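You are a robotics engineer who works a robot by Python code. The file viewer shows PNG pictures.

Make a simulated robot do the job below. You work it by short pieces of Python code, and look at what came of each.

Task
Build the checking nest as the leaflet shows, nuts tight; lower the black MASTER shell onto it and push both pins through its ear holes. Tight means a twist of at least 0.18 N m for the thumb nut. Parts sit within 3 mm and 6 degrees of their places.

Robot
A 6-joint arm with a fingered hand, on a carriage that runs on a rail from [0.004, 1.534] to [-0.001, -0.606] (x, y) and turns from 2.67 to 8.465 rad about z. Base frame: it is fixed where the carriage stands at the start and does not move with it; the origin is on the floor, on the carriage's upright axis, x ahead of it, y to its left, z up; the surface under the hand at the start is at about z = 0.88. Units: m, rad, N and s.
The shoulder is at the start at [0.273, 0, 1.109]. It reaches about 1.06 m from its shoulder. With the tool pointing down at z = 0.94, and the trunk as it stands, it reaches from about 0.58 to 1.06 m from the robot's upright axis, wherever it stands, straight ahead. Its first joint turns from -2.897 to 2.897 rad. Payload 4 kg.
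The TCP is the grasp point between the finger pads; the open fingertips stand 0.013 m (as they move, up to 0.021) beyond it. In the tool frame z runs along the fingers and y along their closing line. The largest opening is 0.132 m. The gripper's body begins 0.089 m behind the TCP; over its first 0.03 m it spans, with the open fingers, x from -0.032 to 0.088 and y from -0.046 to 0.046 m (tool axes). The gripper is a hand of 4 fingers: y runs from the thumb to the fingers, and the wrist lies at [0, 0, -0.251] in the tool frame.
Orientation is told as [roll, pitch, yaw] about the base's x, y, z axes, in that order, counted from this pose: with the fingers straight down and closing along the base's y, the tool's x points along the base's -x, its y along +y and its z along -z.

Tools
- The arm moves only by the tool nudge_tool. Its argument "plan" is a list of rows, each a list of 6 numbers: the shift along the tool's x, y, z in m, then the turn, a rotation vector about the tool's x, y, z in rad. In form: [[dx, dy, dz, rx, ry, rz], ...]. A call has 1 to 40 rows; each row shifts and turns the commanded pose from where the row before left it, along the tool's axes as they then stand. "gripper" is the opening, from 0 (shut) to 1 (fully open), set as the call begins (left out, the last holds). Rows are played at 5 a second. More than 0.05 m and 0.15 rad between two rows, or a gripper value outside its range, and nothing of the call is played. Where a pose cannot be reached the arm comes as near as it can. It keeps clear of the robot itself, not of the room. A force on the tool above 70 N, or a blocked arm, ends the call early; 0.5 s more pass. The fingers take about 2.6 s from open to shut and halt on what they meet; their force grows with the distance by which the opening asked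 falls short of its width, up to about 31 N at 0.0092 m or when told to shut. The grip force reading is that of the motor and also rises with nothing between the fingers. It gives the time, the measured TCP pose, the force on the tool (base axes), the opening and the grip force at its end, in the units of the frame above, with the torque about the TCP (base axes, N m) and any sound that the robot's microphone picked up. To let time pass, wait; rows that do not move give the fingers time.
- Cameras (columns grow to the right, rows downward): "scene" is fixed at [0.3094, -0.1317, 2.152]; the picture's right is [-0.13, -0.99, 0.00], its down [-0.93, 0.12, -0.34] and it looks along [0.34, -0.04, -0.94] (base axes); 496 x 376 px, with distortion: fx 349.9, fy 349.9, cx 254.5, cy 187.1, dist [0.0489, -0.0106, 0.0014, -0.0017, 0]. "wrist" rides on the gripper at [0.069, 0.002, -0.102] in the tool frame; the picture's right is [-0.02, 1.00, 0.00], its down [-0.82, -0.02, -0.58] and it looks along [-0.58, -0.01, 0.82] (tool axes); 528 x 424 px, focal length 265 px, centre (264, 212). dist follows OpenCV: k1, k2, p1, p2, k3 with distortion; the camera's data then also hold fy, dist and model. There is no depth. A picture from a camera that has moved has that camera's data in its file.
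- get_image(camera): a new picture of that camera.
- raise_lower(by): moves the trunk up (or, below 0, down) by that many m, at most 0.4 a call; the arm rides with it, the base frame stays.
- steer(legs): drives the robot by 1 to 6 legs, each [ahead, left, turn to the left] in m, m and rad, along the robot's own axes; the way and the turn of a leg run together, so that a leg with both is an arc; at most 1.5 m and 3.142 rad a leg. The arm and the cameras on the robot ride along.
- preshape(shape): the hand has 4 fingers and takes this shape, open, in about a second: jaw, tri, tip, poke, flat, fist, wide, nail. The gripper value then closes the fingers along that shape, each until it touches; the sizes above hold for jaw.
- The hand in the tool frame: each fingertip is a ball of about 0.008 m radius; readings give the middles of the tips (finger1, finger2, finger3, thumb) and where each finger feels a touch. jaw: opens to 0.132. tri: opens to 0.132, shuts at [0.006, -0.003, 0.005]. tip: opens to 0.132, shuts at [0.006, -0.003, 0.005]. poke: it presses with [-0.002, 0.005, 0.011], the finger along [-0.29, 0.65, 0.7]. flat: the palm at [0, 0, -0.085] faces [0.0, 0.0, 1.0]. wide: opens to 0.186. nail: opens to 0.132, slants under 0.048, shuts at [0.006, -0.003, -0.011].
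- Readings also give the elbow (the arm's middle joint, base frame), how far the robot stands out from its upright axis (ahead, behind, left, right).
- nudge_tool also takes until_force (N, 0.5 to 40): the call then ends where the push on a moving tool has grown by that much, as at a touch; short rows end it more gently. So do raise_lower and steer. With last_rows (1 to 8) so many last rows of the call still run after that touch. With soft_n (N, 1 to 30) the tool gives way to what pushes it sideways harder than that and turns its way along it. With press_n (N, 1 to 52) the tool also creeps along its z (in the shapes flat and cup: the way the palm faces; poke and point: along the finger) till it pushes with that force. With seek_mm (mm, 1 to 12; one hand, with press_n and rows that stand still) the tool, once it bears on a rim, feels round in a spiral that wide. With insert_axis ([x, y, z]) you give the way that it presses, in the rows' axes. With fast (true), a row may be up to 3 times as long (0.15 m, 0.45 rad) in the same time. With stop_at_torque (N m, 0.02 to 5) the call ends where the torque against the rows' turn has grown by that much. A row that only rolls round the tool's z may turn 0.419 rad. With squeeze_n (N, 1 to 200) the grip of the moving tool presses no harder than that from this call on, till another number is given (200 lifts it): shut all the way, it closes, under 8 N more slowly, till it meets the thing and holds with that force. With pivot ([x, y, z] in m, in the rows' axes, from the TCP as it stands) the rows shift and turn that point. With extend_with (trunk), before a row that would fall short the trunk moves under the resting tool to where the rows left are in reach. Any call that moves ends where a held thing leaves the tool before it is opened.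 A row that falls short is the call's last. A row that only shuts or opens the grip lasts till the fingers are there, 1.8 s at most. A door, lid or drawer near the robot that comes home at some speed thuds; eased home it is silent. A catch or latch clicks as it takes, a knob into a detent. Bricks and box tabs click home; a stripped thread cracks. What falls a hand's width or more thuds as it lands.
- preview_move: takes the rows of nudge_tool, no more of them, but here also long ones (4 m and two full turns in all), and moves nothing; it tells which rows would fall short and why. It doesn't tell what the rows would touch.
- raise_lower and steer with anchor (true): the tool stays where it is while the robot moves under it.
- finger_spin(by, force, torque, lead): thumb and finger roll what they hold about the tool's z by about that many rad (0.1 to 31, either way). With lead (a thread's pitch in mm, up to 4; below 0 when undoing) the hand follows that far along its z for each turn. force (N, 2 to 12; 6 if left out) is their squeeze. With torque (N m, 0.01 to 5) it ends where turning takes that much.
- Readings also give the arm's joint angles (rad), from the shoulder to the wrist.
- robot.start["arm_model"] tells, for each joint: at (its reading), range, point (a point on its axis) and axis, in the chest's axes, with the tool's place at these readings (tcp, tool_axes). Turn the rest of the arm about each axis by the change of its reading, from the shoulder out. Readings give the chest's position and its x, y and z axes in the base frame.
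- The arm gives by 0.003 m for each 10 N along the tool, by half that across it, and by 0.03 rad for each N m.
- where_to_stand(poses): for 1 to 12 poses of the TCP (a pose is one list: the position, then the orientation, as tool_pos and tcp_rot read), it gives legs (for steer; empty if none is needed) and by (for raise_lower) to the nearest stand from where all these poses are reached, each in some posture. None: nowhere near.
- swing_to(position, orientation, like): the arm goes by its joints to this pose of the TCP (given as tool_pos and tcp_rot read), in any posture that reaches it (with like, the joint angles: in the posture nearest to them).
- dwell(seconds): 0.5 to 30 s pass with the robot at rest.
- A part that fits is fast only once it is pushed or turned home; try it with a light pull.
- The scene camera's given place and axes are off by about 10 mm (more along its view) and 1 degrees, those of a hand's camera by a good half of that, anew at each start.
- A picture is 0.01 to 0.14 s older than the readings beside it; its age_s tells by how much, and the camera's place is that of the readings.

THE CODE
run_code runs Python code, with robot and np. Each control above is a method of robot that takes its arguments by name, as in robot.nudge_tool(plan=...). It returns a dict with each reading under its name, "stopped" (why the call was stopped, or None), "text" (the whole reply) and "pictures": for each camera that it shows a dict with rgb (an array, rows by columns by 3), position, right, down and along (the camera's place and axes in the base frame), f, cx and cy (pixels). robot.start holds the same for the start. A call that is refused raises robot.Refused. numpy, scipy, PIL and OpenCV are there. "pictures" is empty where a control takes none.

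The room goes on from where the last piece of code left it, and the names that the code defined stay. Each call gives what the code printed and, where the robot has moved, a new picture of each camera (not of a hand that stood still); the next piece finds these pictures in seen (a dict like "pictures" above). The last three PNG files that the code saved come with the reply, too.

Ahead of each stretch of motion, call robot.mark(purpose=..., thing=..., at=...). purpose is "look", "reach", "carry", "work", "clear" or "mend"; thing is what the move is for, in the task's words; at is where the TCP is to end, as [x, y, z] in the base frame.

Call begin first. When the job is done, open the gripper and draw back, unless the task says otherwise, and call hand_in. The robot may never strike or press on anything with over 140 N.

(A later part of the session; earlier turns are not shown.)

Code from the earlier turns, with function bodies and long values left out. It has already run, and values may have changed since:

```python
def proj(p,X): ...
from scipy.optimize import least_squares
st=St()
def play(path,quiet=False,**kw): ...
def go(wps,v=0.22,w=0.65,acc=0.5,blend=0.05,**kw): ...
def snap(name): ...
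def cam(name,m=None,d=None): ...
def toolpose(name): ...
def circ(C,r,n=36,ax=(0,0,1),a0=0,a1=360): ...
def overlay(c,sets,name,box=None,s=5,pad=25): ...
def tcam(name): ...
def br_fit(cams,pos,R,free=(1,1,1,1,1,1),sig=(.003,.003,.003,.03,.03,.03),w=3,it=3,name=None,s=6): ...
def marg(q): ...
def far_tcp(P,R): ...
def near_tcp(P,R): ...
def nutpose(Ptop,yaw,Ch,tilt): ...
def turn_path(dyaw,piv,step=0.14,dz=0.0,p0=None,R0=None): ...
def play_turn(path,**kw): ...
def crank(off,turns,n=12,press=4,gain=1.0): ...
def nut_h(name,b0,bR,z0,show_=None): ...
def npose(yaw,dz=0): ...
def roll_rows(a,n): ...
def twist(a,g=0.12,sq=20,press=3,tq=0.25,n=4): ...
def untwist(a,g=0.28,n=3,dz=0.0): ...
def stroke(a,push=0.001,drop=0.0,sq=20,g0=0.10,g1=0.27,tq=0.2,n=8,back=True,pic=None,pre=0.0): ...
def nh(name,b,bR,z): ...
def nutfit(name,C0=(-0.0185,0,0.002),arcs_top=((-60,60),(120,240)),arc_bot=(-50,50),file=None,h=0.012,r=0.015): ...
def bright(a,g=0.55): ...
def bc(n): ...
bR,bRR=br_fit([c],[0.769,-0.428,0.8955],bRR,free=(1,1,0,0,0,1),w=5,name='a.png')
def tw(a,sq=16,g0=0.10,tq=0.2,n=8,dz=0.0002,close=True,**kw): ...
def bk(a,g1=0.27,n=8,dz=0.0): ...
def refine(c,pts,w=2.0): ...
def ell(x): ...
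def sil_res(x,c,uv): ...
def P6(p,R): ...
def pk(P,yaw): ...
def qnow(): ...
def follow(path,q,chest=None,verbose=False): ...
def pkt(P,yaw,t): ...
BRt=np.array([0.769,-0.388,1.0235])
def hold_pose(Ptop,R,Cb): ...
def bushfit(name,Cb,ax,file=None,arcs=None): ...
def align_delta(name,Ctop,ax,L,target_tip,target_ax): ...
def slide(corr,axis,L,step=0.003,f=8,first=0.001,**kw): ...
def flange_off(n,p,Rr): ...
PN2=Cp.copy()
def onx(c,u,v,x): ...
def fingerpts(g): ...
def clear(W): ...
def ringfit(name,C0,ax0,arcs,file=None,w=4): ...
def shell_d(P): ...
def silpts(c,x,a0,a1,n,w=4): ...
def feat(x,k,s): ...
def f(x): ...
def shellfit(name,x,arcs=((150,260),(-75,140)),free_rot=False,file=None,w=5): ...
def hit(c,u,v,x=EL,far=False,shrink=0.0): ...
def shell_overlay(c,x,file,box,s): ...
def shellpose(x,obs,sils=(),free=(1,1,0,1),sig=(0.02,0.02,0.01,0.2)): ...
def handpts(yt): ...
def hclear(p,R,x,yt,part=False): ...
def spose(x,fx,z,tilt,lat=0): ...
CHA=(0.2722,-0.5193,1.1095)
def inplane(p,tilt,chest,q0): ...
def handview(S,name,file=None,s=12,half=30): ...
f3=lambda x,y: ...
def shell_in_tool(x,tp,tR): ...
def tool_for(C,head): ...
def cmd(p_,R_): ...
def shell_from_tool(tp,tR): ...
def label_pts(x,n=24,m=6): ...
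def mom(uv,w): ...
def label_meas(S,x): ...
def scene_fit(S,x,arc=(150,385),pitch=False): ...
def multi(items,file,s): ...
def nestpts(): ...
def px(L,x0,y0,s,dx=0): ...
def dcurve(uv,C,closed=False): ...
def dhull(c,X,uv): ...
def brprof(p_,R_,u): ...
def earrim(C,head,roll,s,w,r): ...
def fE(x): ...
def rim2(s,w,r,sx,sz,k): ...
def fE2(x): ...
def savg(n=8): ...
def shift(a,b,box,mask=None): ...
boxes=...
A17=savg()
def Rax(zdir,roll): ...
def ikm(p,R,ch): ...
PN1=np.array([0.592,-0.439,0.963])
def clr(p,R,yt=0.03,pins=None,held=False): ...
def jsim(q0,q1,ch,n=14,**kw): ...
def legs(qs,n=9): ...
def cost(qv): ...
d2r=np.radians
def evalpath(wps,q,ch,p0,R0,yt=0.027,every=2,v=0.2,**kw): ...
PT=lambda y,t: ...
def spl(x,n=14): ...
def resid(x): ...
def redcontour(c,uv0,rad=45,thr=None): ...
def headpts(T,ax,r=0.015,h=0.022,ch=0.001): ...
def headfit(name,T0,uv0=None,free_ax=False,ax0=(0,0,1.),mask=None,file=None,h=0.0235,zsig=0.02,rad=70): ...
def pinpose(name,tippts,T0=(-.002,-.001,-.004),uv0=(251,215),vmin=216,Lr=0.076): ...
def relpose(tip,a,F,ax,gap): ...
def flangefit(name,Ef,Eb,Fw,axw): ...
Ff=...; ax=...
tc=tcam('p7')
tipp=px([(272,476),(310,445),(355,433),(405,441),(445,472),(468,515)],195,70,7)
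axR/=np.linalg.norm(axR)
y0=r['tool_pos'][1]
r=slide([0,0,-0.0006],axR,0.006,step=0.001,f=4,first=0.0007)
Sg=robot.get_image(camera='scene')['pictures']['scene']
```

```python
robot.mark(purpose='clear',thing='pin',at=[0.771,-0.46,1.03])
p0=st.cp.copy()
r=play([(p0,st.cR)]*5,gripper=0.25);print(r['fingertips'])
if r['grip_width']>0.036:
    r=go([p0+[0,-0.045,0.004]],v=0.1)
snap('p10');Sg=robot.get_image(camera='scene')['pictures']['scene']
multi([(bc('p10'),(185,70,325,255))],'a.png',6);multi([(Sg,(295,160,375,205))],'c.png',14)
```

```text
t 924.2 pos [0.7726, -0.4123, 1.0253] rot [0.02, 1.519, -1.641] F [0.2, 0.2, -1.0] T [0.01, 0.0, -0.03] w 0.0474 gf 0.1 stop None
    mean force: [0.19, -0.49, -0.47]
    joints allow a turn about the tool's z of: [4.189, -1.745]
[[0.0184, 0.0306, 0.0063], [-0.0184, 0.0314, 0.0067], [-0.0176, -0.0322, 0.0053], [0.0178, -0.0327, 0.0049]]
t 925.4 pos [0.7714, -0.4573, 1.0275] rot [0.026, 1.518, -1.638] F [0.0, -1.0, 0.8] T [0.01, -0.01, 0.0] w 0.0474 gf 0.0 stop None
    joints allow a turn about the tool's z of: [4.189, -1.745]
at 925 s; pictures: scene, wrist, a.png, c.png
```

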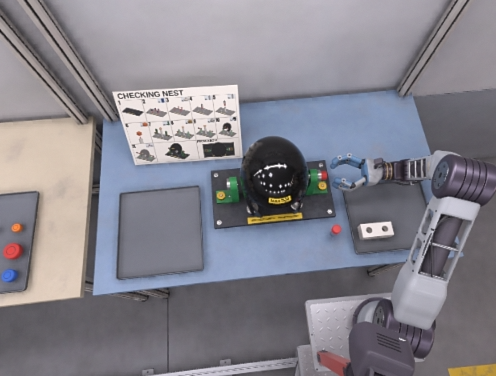

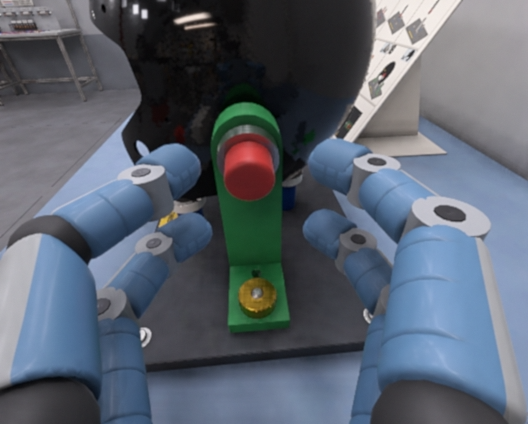

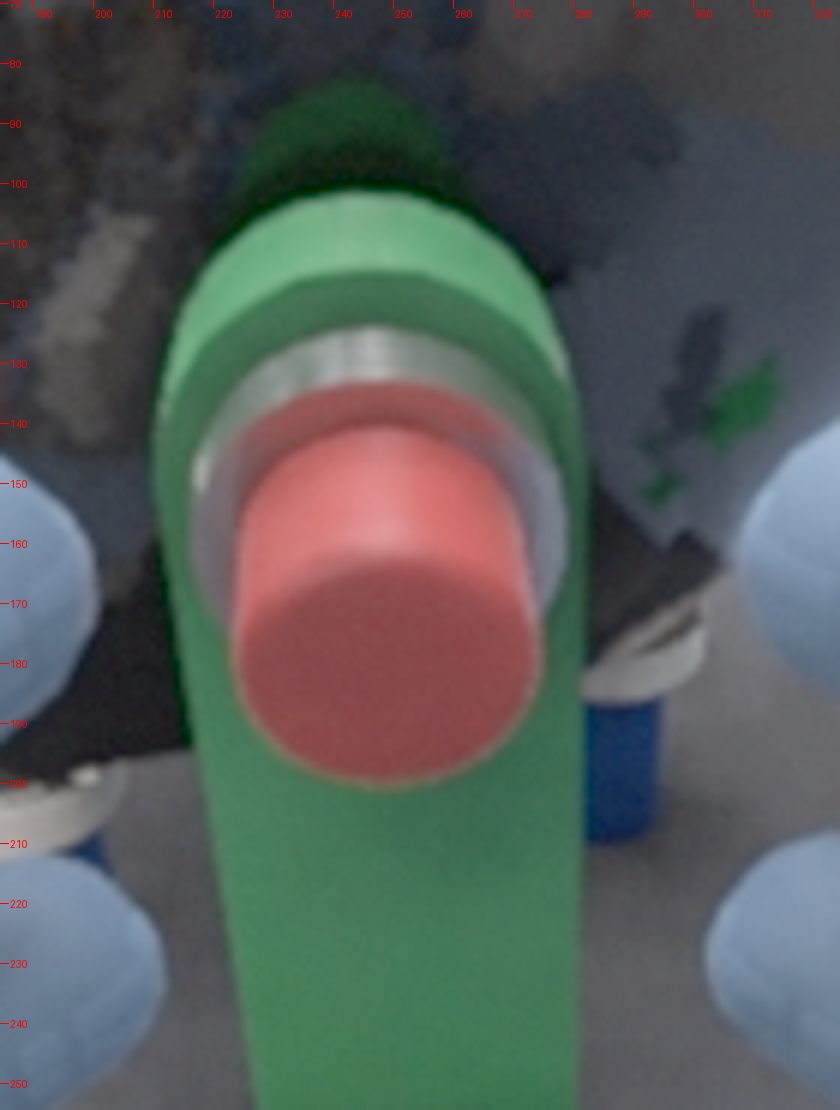

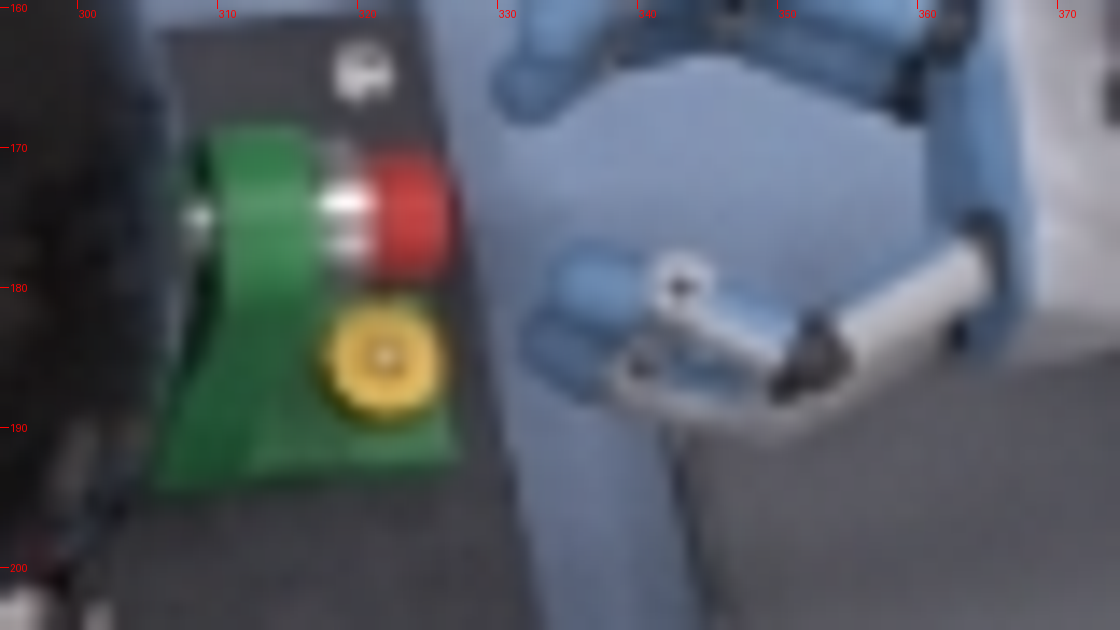

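```python
def seatfit(name,p_,R_,pts,file='a.png'):
    c=cam(name);pp,RR=br_fit([c],p_,R_,free=(1,1,1,0,0,1),w=4);b_=pp+RR@np.array([-0.040,0,0.127]);o=RR[:,0]
    def f(x):
        d=RR[:,1]*x[4]+RR[:,2]*x[5]
        res=[dcurve(pts['fb'],proj(c,circ(b_+o*x[0],0.02,60,o)),True),dcurve(pts['ff'],proj(c,circ(b_+o*x[1],0.02,60,o)),True),
             dcurve(pts['hb'],proj(c,circ(b_+d+o*x[2],0.015,60,o)),True),dhull(c,headpts(b_+d+o*x[3],-o),pts['ht']),x[4:]/.0004]
        return np.concatenate(res)
    so=least_squares(f,[0,.01,.01,.033,0,0],x_scale=.001,loss='soft_l1',f_scale=.5);x=so.x
    print('off bracket face (mm): flange back %.1f, flange face %.1f, head shoulder %.1f, head top %.1f'%tuple(x[:4]*1000),x[4:],'rms',so.fun.std().round(2))
    overlay(bc(name),[circ(b_,0.024,60,o),circ(b_+o*x[0],0.02,60,o),circ(b_+o*x[1],0.02,60,o),circ(b_+o*x[2],0.015,60,o),circ(b_+o*x[3],0.014,60,o)],file,s=8,pad=12)
    return x
P_=lambda L:px(L,185,70,6)
seatfit('p10',bR,bRR,dict(fb=P_([(290,345),(330,330),(372,325),(420,331),(470,355)]),ff=P_([(250,432),(300,395),(372,380),(440,390),(500,425),(567,525),(192,535)]),hb=P_([(280,460),(325,434),(375,425),(430,435),(475,462)]),ht=P_([(232,660),(255,730),(310,772),(385,787),(460,770),(520,725),(541,655)])))
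```

```text
bracket [ 0.7704 -0.4279  0.8962] [ 0.      0.     -1.5798] n 214 med 0.21
off bracket face (mm): flange back 5.5, flange face 20.2, head shoulder 18.6, head top 37.7 [ 0.0002 -0.    ] rms 0.58
a.png box (198, 102, 294, 212) s 8
at 925 s; pictures: a.png
```

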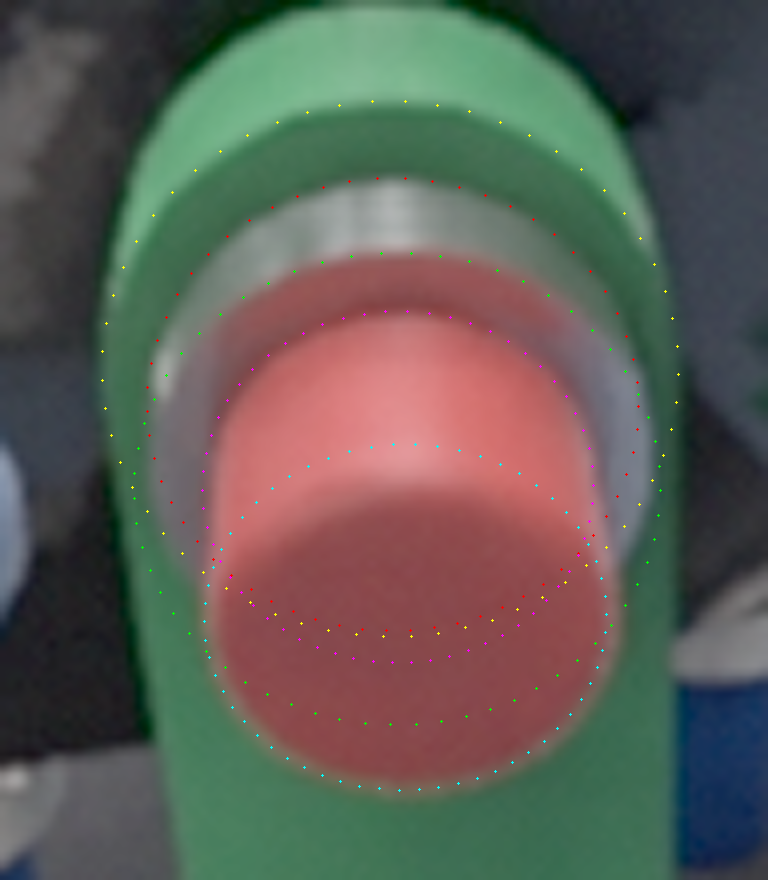

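```python
def ringpos(name,p_,R_,rings):
    c=cam(name);pp,RR=br_fit([c],p_,R_,free=(1,1,1,0,0,1),w=4);b_=pp+RR@np.array([-0.040,0,0.127]);o=RR[:,0]
    for k,(r_,pts) in rings.items():
        so=least_squares(lambda x:dcurve(pts,proj(c,circ(b_+o*x[0]+RR[:,1]*x[1],r_,60,o)),True),[0.01,0],x_scale=.001)
        s2=least_squares(lambda x:dcurve(pts,proj(c,circ(b_+o*x[0]+RR[:,1]*x[1],x[2],60,o)),True),[0.01,0,r_],x_scale=.001)
        s3=least_squares(lambda x:dcurve(pts,proj(c,circ(b_+o*x[0]+RR[:,1]*x[1]+RR[:,2]*x[2],r_,60,o)),True),[0.01,0,0],x_scale=.001)
        print(name,k,'fixed',(so.x*1000).round(1),so.fun.std().round(2),'| free r',(s2.x*1000).round(1),s2.fun.std().round(2),'| free z',(s3.x*1000).round(1),s3.fun.std().round(2))
Q_=lambda L:px(L,195,70,7)
ringpos('p7',bR,bRR,dict(br=(.024,Q_([(180,305),(220,252),(285,215),(355,205),(430,215),(500,255),(545,310)])),fb=(.02,Q_([(225,315),(280,270),(350,253),(420,265),(485,305)])),ff=(.02,Q_([(162,460),(178,390),(230,328),(290,300),(350,293),(420,298),(490,335),(548,400),(570,470)])),bore=(.0103,Q_([(270,455),(295,410),(355,382),(415,398),(450,440)]))))
ringpos('p10',bR,bRR,dict(br=(.024,P_([(200,370),(245,310),(305,278),(372,268),(440,280),(505,318),(550,375)])),fb=(.02,P_([(230,395),(290,345),(330,330),(372,325),(420,331),(470,355),(520,400)])),ff=(.02,P_([(250,432),(300,395),(372,380),(440,390),(500,425),(567,525),(192,535),(212,615),(550,600)])),hb=(.015,P_([(240,530),(280,460),(325,434),(375,425),(430,435),(475,462),(515,525)])),ht=(.0148,P_([(232,660),(255,730),(310,772),(385,787),(460,770),(520,725),(541,655)]))))
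A18=savg(6)
multi([(dict(rgb=bright(A17.astype(np.uint8))),(300,160,335,200)),(dict(rgb=bright(A18.astype(np.uint8))),(300,160,335,200))],'c.png',22)
multi([(bc('p7'),(205,80,290,160)),(bc('p10'),(205,95,290,210))],'a.png',10)
for k,b in boxes.items(): print(k,shift(A17,A18,b))
```

```text
bracket [ 0.7683 -0.4279  0.8965] [-0.      0.     -1.5829] n 143 med 0.29
p7 br fixed [ 0.8 -0.4] 0.82 | free r [-7.7 -0.2 22.1] 0.17 | free z [-24.   -0.3  -6.4] 0.17
p7 fb fixed [ 2.2 -0.4] 0.51 | free r [-5.1 -0.5 18.1] 0.1 | free z [-24.7  -0.6  -7.8] 0.1
p7 ff fixed [11.6 -0.6] 0.41 | free r [11.9 -0.6 20.1] 0.4 | free z [12.5 -0.6  0.3] 0.4
p7 bore fixed [ 9.5 -0.5] 0.55 | free r [ 6.1 -0.5  9.4] 0.05 | free z [-11.5  -0.7  -7.5] 0.05
bracket [ 0.7704 -0.4279  0.8962] [ 0.      0.     -1.5798] n 214 med 0.21
p10 br fixed [1.3 0.2] 0.99 | free r [-6.1  0.3 22.1] 0.17 | free z [-21.1   0.3  -6.8] 0.17
p10 fb fixed [ 5.8 -0. ] 0.38 | free r [ 2.8  0.1 19.1] 0.13 | free z [-5.1  0.  -3.8] 0.13
p10 ff fixed [19.   0.3] 0.82 | free r [17.3  0.3 19. ] 0.46 | free z [ 9.3  0.3 -4.2] 0.46
p10 hb fixed [18.8  0.1] 0.42 | free r [17.1  0.1 14.4] 0.1 | free z [11.2  0.1 -3.1] 0.1
p10 ht fixed [37.1  0.4] 0.35 | free r [37.8  0.4 14.4] 0.22 | free z [34.5  0.4 -2. ] 0.22
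label [0.02 0.01]
rear [-0.02 -0.01]
left [0. 0.]
right [0.15 0.03]
lights [-0.02  0.01]
bracket [0.01 0.01]
at 925 s; pictures: c.png, a.png
```

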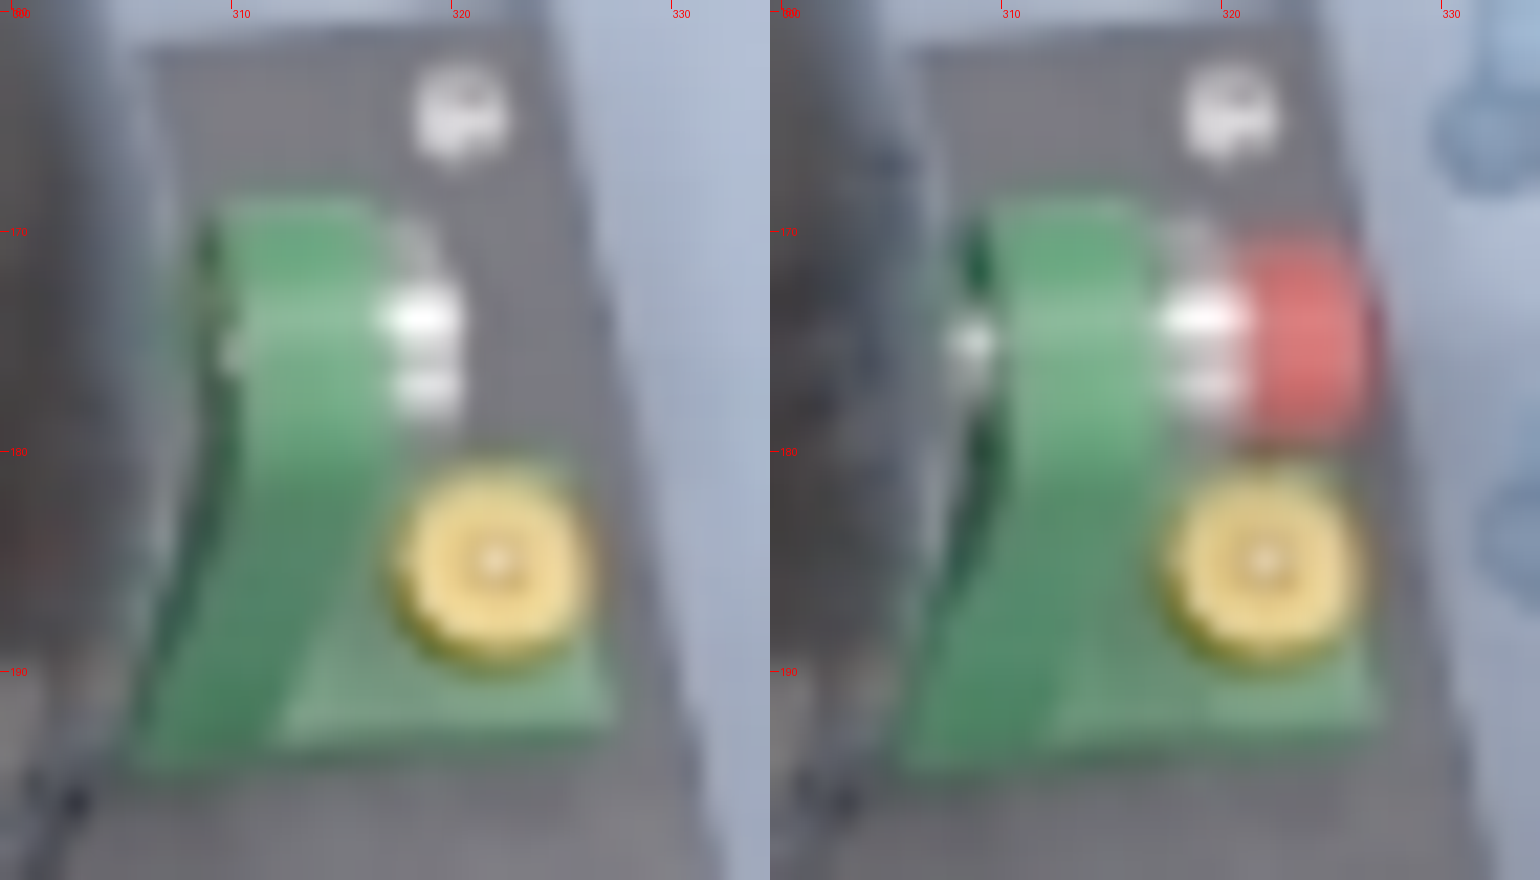

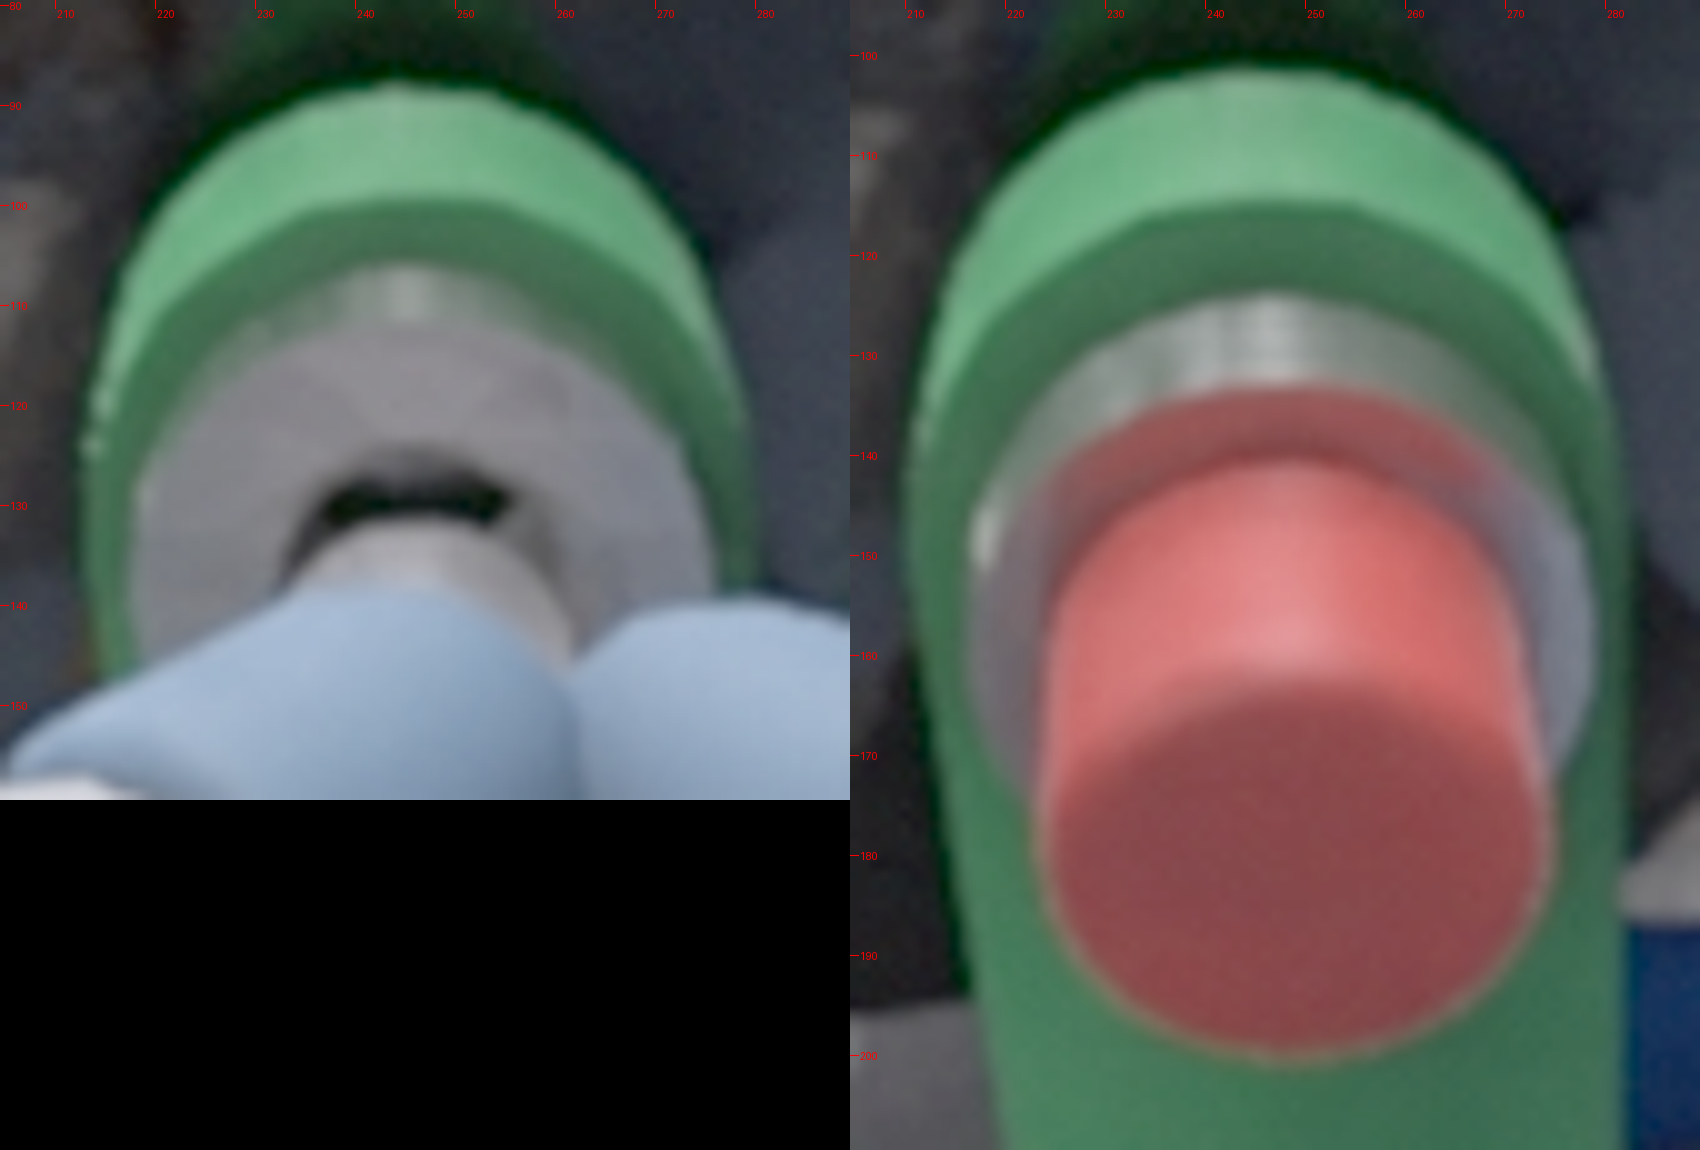

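```python
Rl=Rax((0,np.cos(d2r(70)),-np.sin(d2r(70))),0)
wps=[(np.array([0.769,-0.465,1.07]),Rax((0,np.cos(d2r(35)),-np.sin(d2r(35))),0)),(np.array([0.768,-0.428,1.078]),Rl)]
path,Q=evalpath(wps,qnow(),CHA,st.cp,st.cR,pins=(PN1,),yt=.031,every=3,blend=0.03)
robot.mark(purpose='look',thing='pin',at=[0.768,-0.428,1.078])
r=play(path);snap('p11')
multi([(bc('p11'),(195,60,325,230))],'a.png',8)
```

```text
{'err': np.float64(0.0), 'marg': [2.49, 1.27, 0.61, 1.59, 0.4, 1.81], 'step': np.float64(0.14), 'j5min': np.float64(0.99)} 12
   [ 0.771 -0.457  1.03 ] [ 0.37  0.79  1.95  1.27  1.6  -1.19] [ 90.  42. 120. 116.]
   [ 0.77  -0.462  1.054] [ 0.34  0.6   1.94  1.1   1.41 -0.99] [ 92.  50. 137. 144.]
   [ 0.769 -0.456  1.072] [ 0.24  0.43  1.91  0.86  1.21 -0.73] [ 84.  51. 149. 164.]
   [ 0.768 -0.435  1.077] [ 0.05  0.33  1.9   0.55  1.02 -0.37] [ 60.  37. 152. 173.]
   [ 0.768 -0.428  1.078] [-0.01  0.31  1.88  0.42  0.99 -0.23] [ 53.  34. 154. 176.]
t 928.3 pos [0.7693, -0.4298, 1.079] rot [0.001, 0.347, -1.569] F [-0.3, -0.1, 0.9] T [0.02, -0.02, 0.01] w 0.0473 gf 0.2 stop None
    joints allow a turn about the tool's z of: [3.142, -2.793]
at 928 s; pictures: scene, wrist, a.png
```

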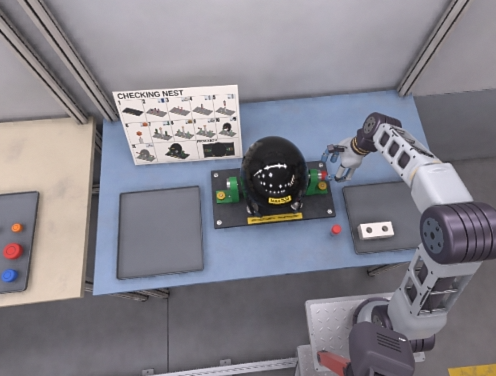

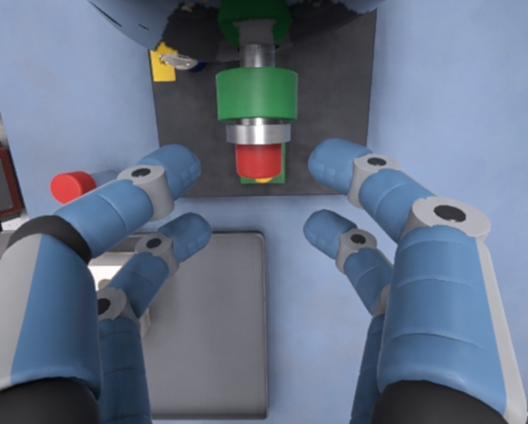

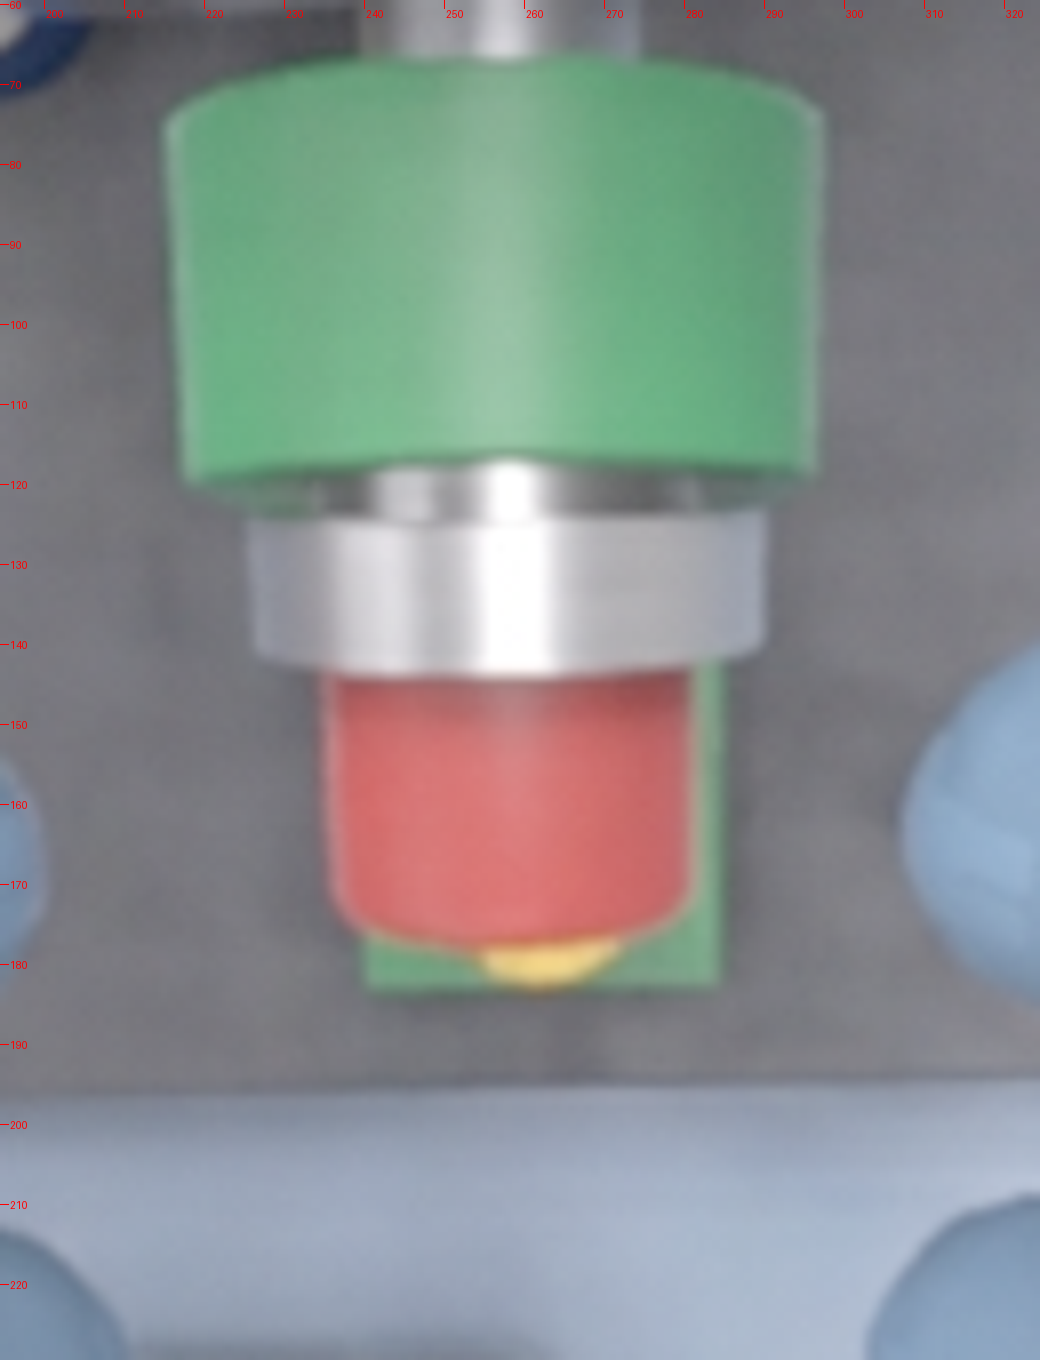

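```python
c=cam('p11');pp,RR=br_fit([c],bR,bRR,free=(1,1,1,0,0,1),w=4,name='b.png');b_=pp+RR@np.array([-0.040,0,0.127]);o=RR[:,0]
print('cam off bracket face',(c['position']-b_)@o,(c['position']-b_)[2])
a=c['rgb'].astype(float)
np.set_printoptions(linewidth=200)
for u0,u1 in((249,254),(266,272)):
    print(u0,[(v,a[v,u0:u1].mean(0).round(0).astype(int).tolist()) for v in list(range(64,70))+list(range(114,128))+list(range(141,148))+list(range(174,182))])
def off_at(v,r_):
    s=np.linspace(-0.04,0.05,901);V=proj(c,b_+np.outer(s,o)+[0,0,r_])[:,1];return round(float(np.interp(v,V,s))*1000,1)
print('bracket inner',off_at(66.6,.024),'outer',off_at(116.8,.024),'flange back',off_at(124.4,.02),'face',off_at(143.8,.02),'head start',off_at(143.8,.015),'head end',off_at(178.2,.0143))
print('widths: flange',(765-250)/8*(c['position'][2]-b_[2])/265,'head',(694-326)/8*(c['position'][2]-b_[2])/265)
multi([(bc('p11'),(215,0,305,75)),(bc('p11'),(40,155,140,220))],'a.png',9)
```

```text
bracket [ 0.7689 -0.4281  0.8961] [ 0.     -0.     -1.5741] n 86 med 0.21
b.png box (195, 46, 317, 202) s 6
cam off bracket face 0.010883230096505212 0.17196207988781653
249 [(64, [102, 102, 110]), (65, [104, 106, 111]), (66, [97, 108, 105]), (67, [72, 100, 83]), (68, [60, 102, 74]), (69, [63, 112, 77]), (114, [87, 152, 106]), (115, [84, 147, 103]), (116, [70, 124, 86]), (117, [62, 98, 73]), (118, [89, 105, 95]), (119, [117, 120, 120]), (120, [120, 119, 122]), (121, [115, 114, 117]), (122, [115, 113, 117]), (123, [116, 114, 118]), (124, [118, 116, 121]), (125, [135, 132, 138]), (126, [163, 159, 165]), (127, [170, 166, 172]), (141, [156, 155, 160]), (142, [162, 158, 163]), (143, [161, 147, 152]), (144, [129, 97, 100]), (145, [109, 56, 58]), (146, [120, 53, 54]), (147, [128, 53, 54]), (174, [188, 66, 66]),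 (175, [185, 67, 65]), (176, [174, 67, 62]), (177, [153, 68, 57]), (178, [130, 85, 64]), (179, [98, 98, 67]), (180, [73, 104, 68]), (181, [66, 110, 74])]
266 [(64, [61, 65, 72]), (65, [60, 69, 71]), (66, [59, 82, 72]), (67, [55, 97, 71]), (68, [50, 108, 69]), (69, [50, 114, 70]), (114, [67, 142, 90]), (115, [66, 138, 88]), (116, [59, 119, 77]), (117, [52, 92, 64]), (118, [56, 76, 63]), (119, [64, 71, 67]), (120, [68, 70, 70]), (121, [70, 70, 71]), (122, [69, 68, 70]), (123, [69, 68, 71]), (124, [96, 95, 98]), (125, [135, 134, 137]), (126, [144, 142, 147]), (127, [144, 142, 147]), (141, [145, 143, 148]), (142, [149, 142, 148]), (143, [142, 123, 128]), (144, [116, 76, 80]), (145, [103, 43, 45]), (146, [114, 41, 42]), (147, [122, 41, 41]), (174, [178, 55, 54]), (175, [173, 55, 50]), (176, [163, 60, 44]), (177, [174, 94, 56]), (178, [196, 140, 77]), (179, [194, 156, 80]), (180, [166, 145, 73]), (181, [127, 123, 67])]
bracket inner -23.8 outer 0.0 flange back 3.7 face 13.9 head start 14.1 head end 34.0
widths: flange 0.041773807142559204 head 0.029850021414488906
at 928 s; pictures: b.png, a.png
```

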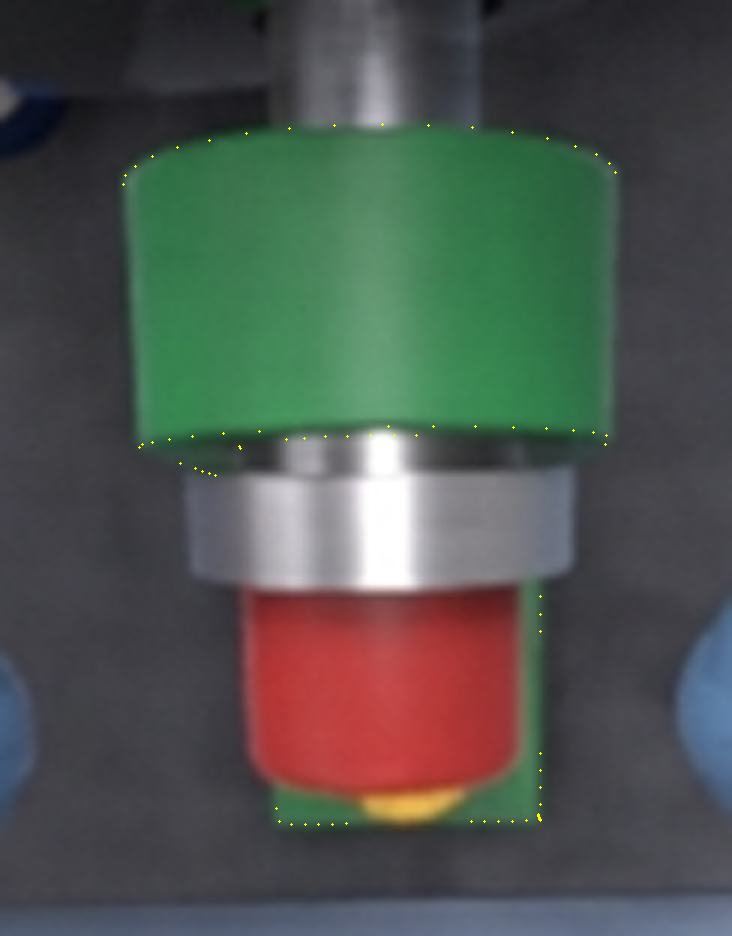

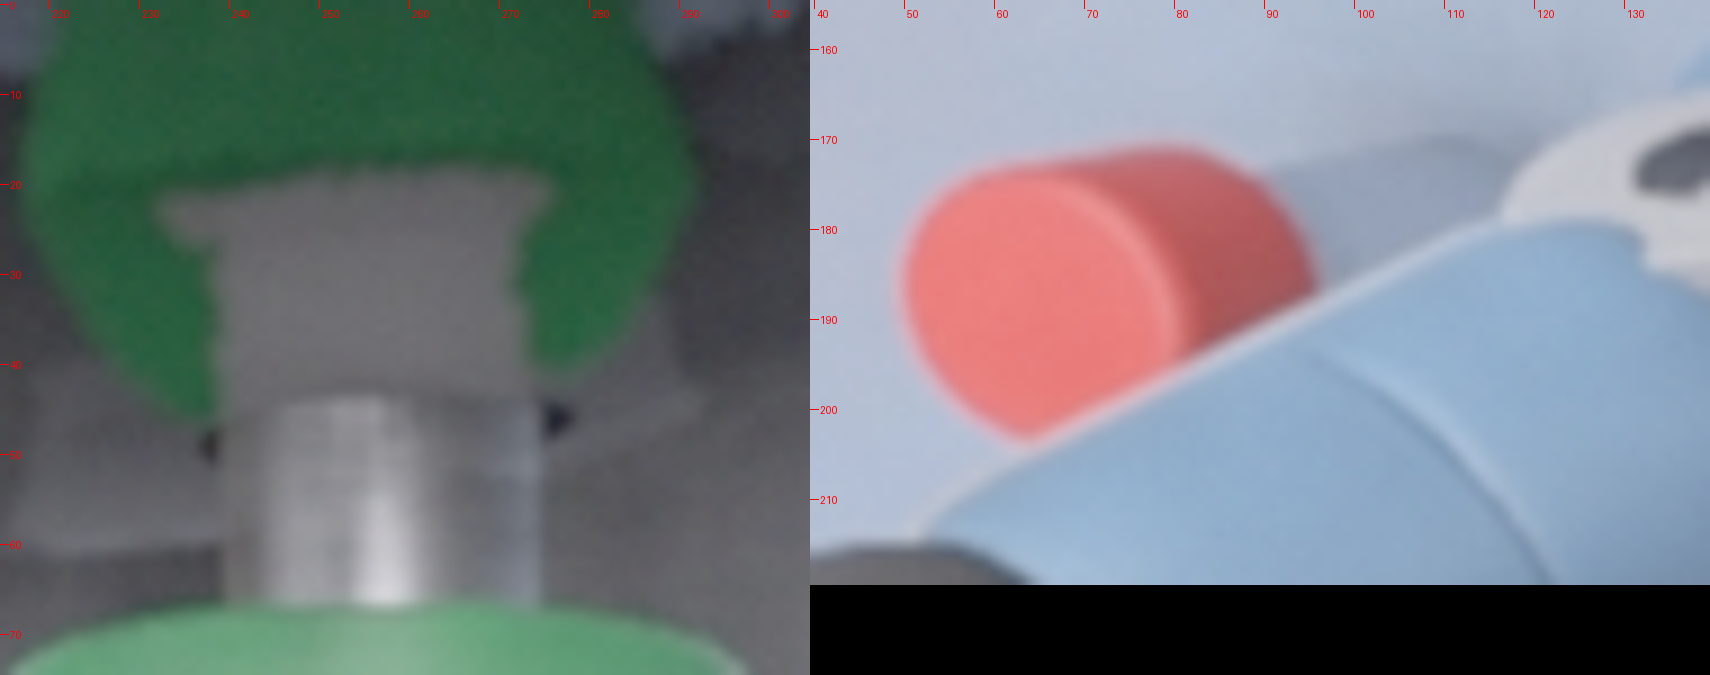

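```python
def hfit(name,P0,uv0,mask,zs=(None,),file=None):
    c=cam(name);E=redcontour(c,uv0,45)[:,:2];E=E[mask(E)]
    for ch in(0.001,0.002):
        so=least_squares(lambda x:dhull(c,headpts(x[:3],np.array([0,0,-1.]),.015,x[3],ch),E),[P0[0],P0[1],P0[2],.022],x_scale=.001,loss='cauchy',f_scale=.3);print(name,ch,so.x,np.median(np.abs(so.fun)).round(2),len(E))
    if file: overlay(bc(name),[headpts(so.x[:3],np.array([0,0,-1.]),.015,so.x[3],ch),E[:0].reshape(0,2)@np.zeros((2,3))+0 if False else circ([so.x[0],so.x[1],0.886],0.01,30)],file,s=8,pad=12)
hfit('p11',PN1,(70,184),lambda E:E[:,1]<204-(E[:,0]-63)*0.54-1.5,file='a.png')
hfit('o2',PN1,(318,300),lambda E:E[:,0]<400)
hfit('x4',PN2,(198,76),lambda E:E[:,0]<400,file='b.png')
hfit('p2',PN2,(255,200),lambda E:E[:,0]<400)
hfit('p7',PN1,(15,272),lambda E:E[:,0]>2)
hfit('p6',PN1,(42,245),lambda E:(E[:,0]<62)|(E[:,1]<240),file='c.png')
```

```text
p11 0.001 [ 0.5851 -0.4412  0.9544  0.0234] 0.08 42
p11 0.002 [ 0.5851 -0.4412  0.9554  0.0254] 0.08 42
a.png box (37, 158, 128, 216) s 8
o2 0.001 [ 0.5813 -0.4407  0.9563  0.0237] 0.14 60
o2 0.002 [ 0.5816 -0.4406  0.9572  0.0253] 0.12 60
x4 0.001 [ 0.6337 -0.6881  0.965   0.0219] 0.17 60
x4 0.002 [ 0.6337 -0.6881  0.966   0.0239] 0.17 60
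b.png box (168, 44, 233, 133) s 8
p2 0.001 [ 0.6329 -0.6901  0.9651  0.0232] 0.11 60
p2 0.002 [ 0.6329 -0.6901  0.9661  0.0252] 0.11 60
p7 0.001 [ 0.59   -0.4373  0.9622  0.0222] 0.1 39
p7 0.002 [ 0.5898 -0.4372  0.9629  0.024 ] 0.1 39
p6 0.001 [ 0.5879 -0.436   0.9599  0.0231] 0.09 54
p6 0.002 [ 0.5881 -0.4362  0.9607  0.0244] 0.08 54
c.png box (1, 211, 100, 312) s 8
at 928 s; pictures: a.png, b.png, c.png
```

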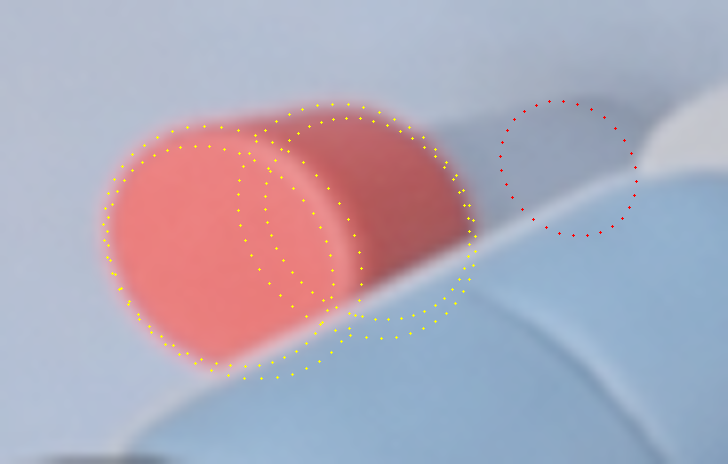

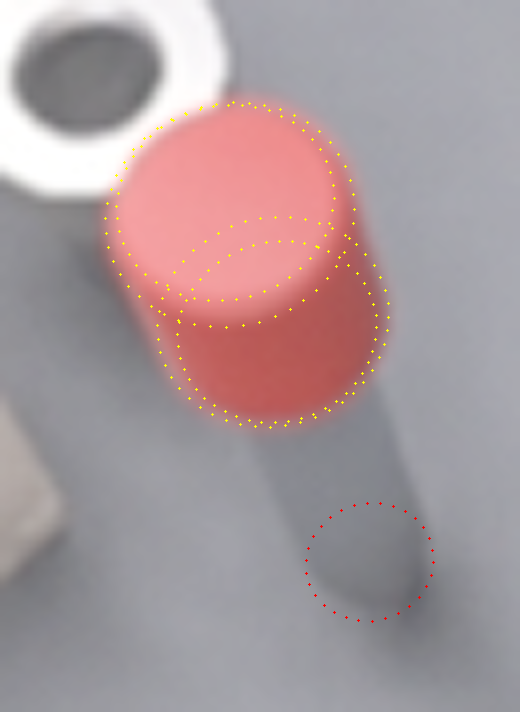

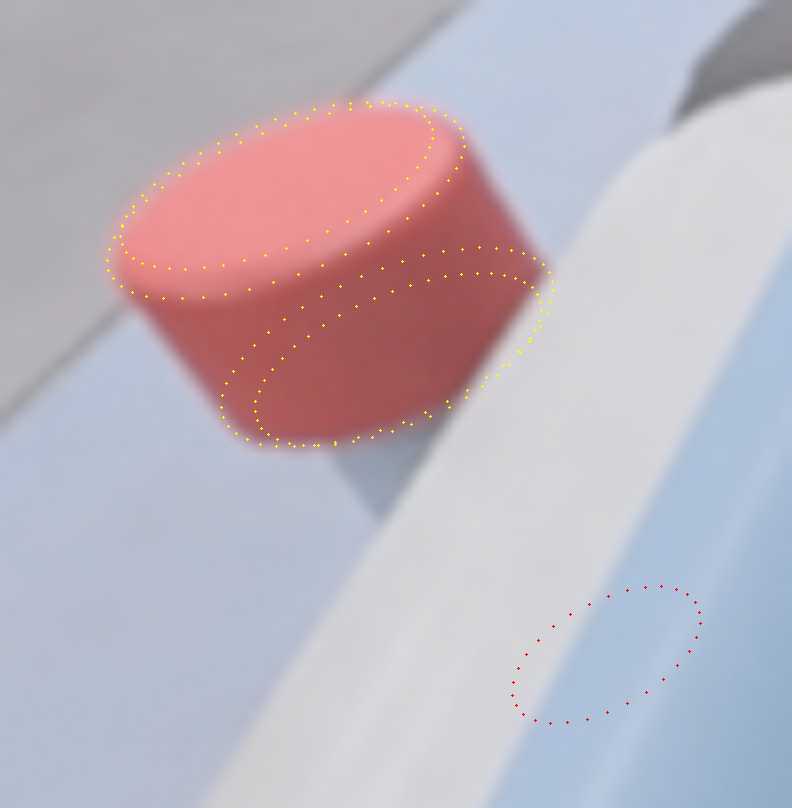

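```python
tp,tR=toolpose('p11');oo=o.copy()
tipc=b_+oo*(0.0344+0.008)
pc=st.cp+(tipc-tR@np.array([0.018,0,0.005])-tp);print(pc)
robot.mark(purpose='mend',thing='pin',at=[round(float(v),3) for v in pc-oo*0.002])
r=go([pc+oo*0.009+[0,0,0.03],pc+oo*0.008,pc+oo*0.003],v=0.07,blend=0.008,gripper=0.03)
r=slide([0,0,0],-oo,0.0045,step=0.001,f=3)
def gaps(name,p_,R_,file='a.png'):
    c=cam(name);pp,RR=br_fit([c],p_,R_,free=(1,1,1,0,0,1),w=4);b_=pp+RR@np.array([-0.040,0,0.127]);o=RR[:,0]
    overlay(bc(name),[circ(b_,0.024,40,o,-90,90) if False else circ(b_,0.024,40,o),circ(b_,0.02,40,o),circ(b_+o*0.01,0.02,40,o),circ(b_+o*0.0305,0.0143,40,o)],file,s=9,pad=14)
    s=np.linspace(-0.04,0.05,901);return c,b_,o,(lambda v,r_:round(float(np.interp(v,proj(c,b_+np.outer(s,o)+[0,0,r_])[:,1],s))*1000,1))
snap('p12');c,b2,o2,offat=gaps('p12',bR,bRR)
multi([(bc('p12'),(195,20,325,190))],'b.png',7)
```

```text
[ 0.7682 -0.4481  1.0212]
t 930.1 pos [0.7692, -0.4531, 1.0225] rot [0.001, 0.347, -1.569] F [0.2, -0.2, 0.4] T [0.03, -0.01, 0.01] w 0.0052 gf 0.1 stop None
    joints allow a turn about the tool's z of: [3.316, -2.618]
t 931.4 pos [0.7689, -0.4482, 1.022] rot [0.001, 0.347, -1.569] F [0.2, -0.6, 0.8] T [0.01, 0.03, 0.01] w 0.0052 gf 0.2 stop None
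    touch: [[0.0267, 0.0111, 0.0068], -, -, -]
    joints allow a turn about the tool's z of: [3.316, -2.618]
bracket [ 0.769  -0.4265  0.8935] [-0.     -0.     -1.5845] n 27 med 0.15
a.png box (172, 21, 325, 152) s 9
at 931 s; pictures: scene, wrist, a.png, b.png
```

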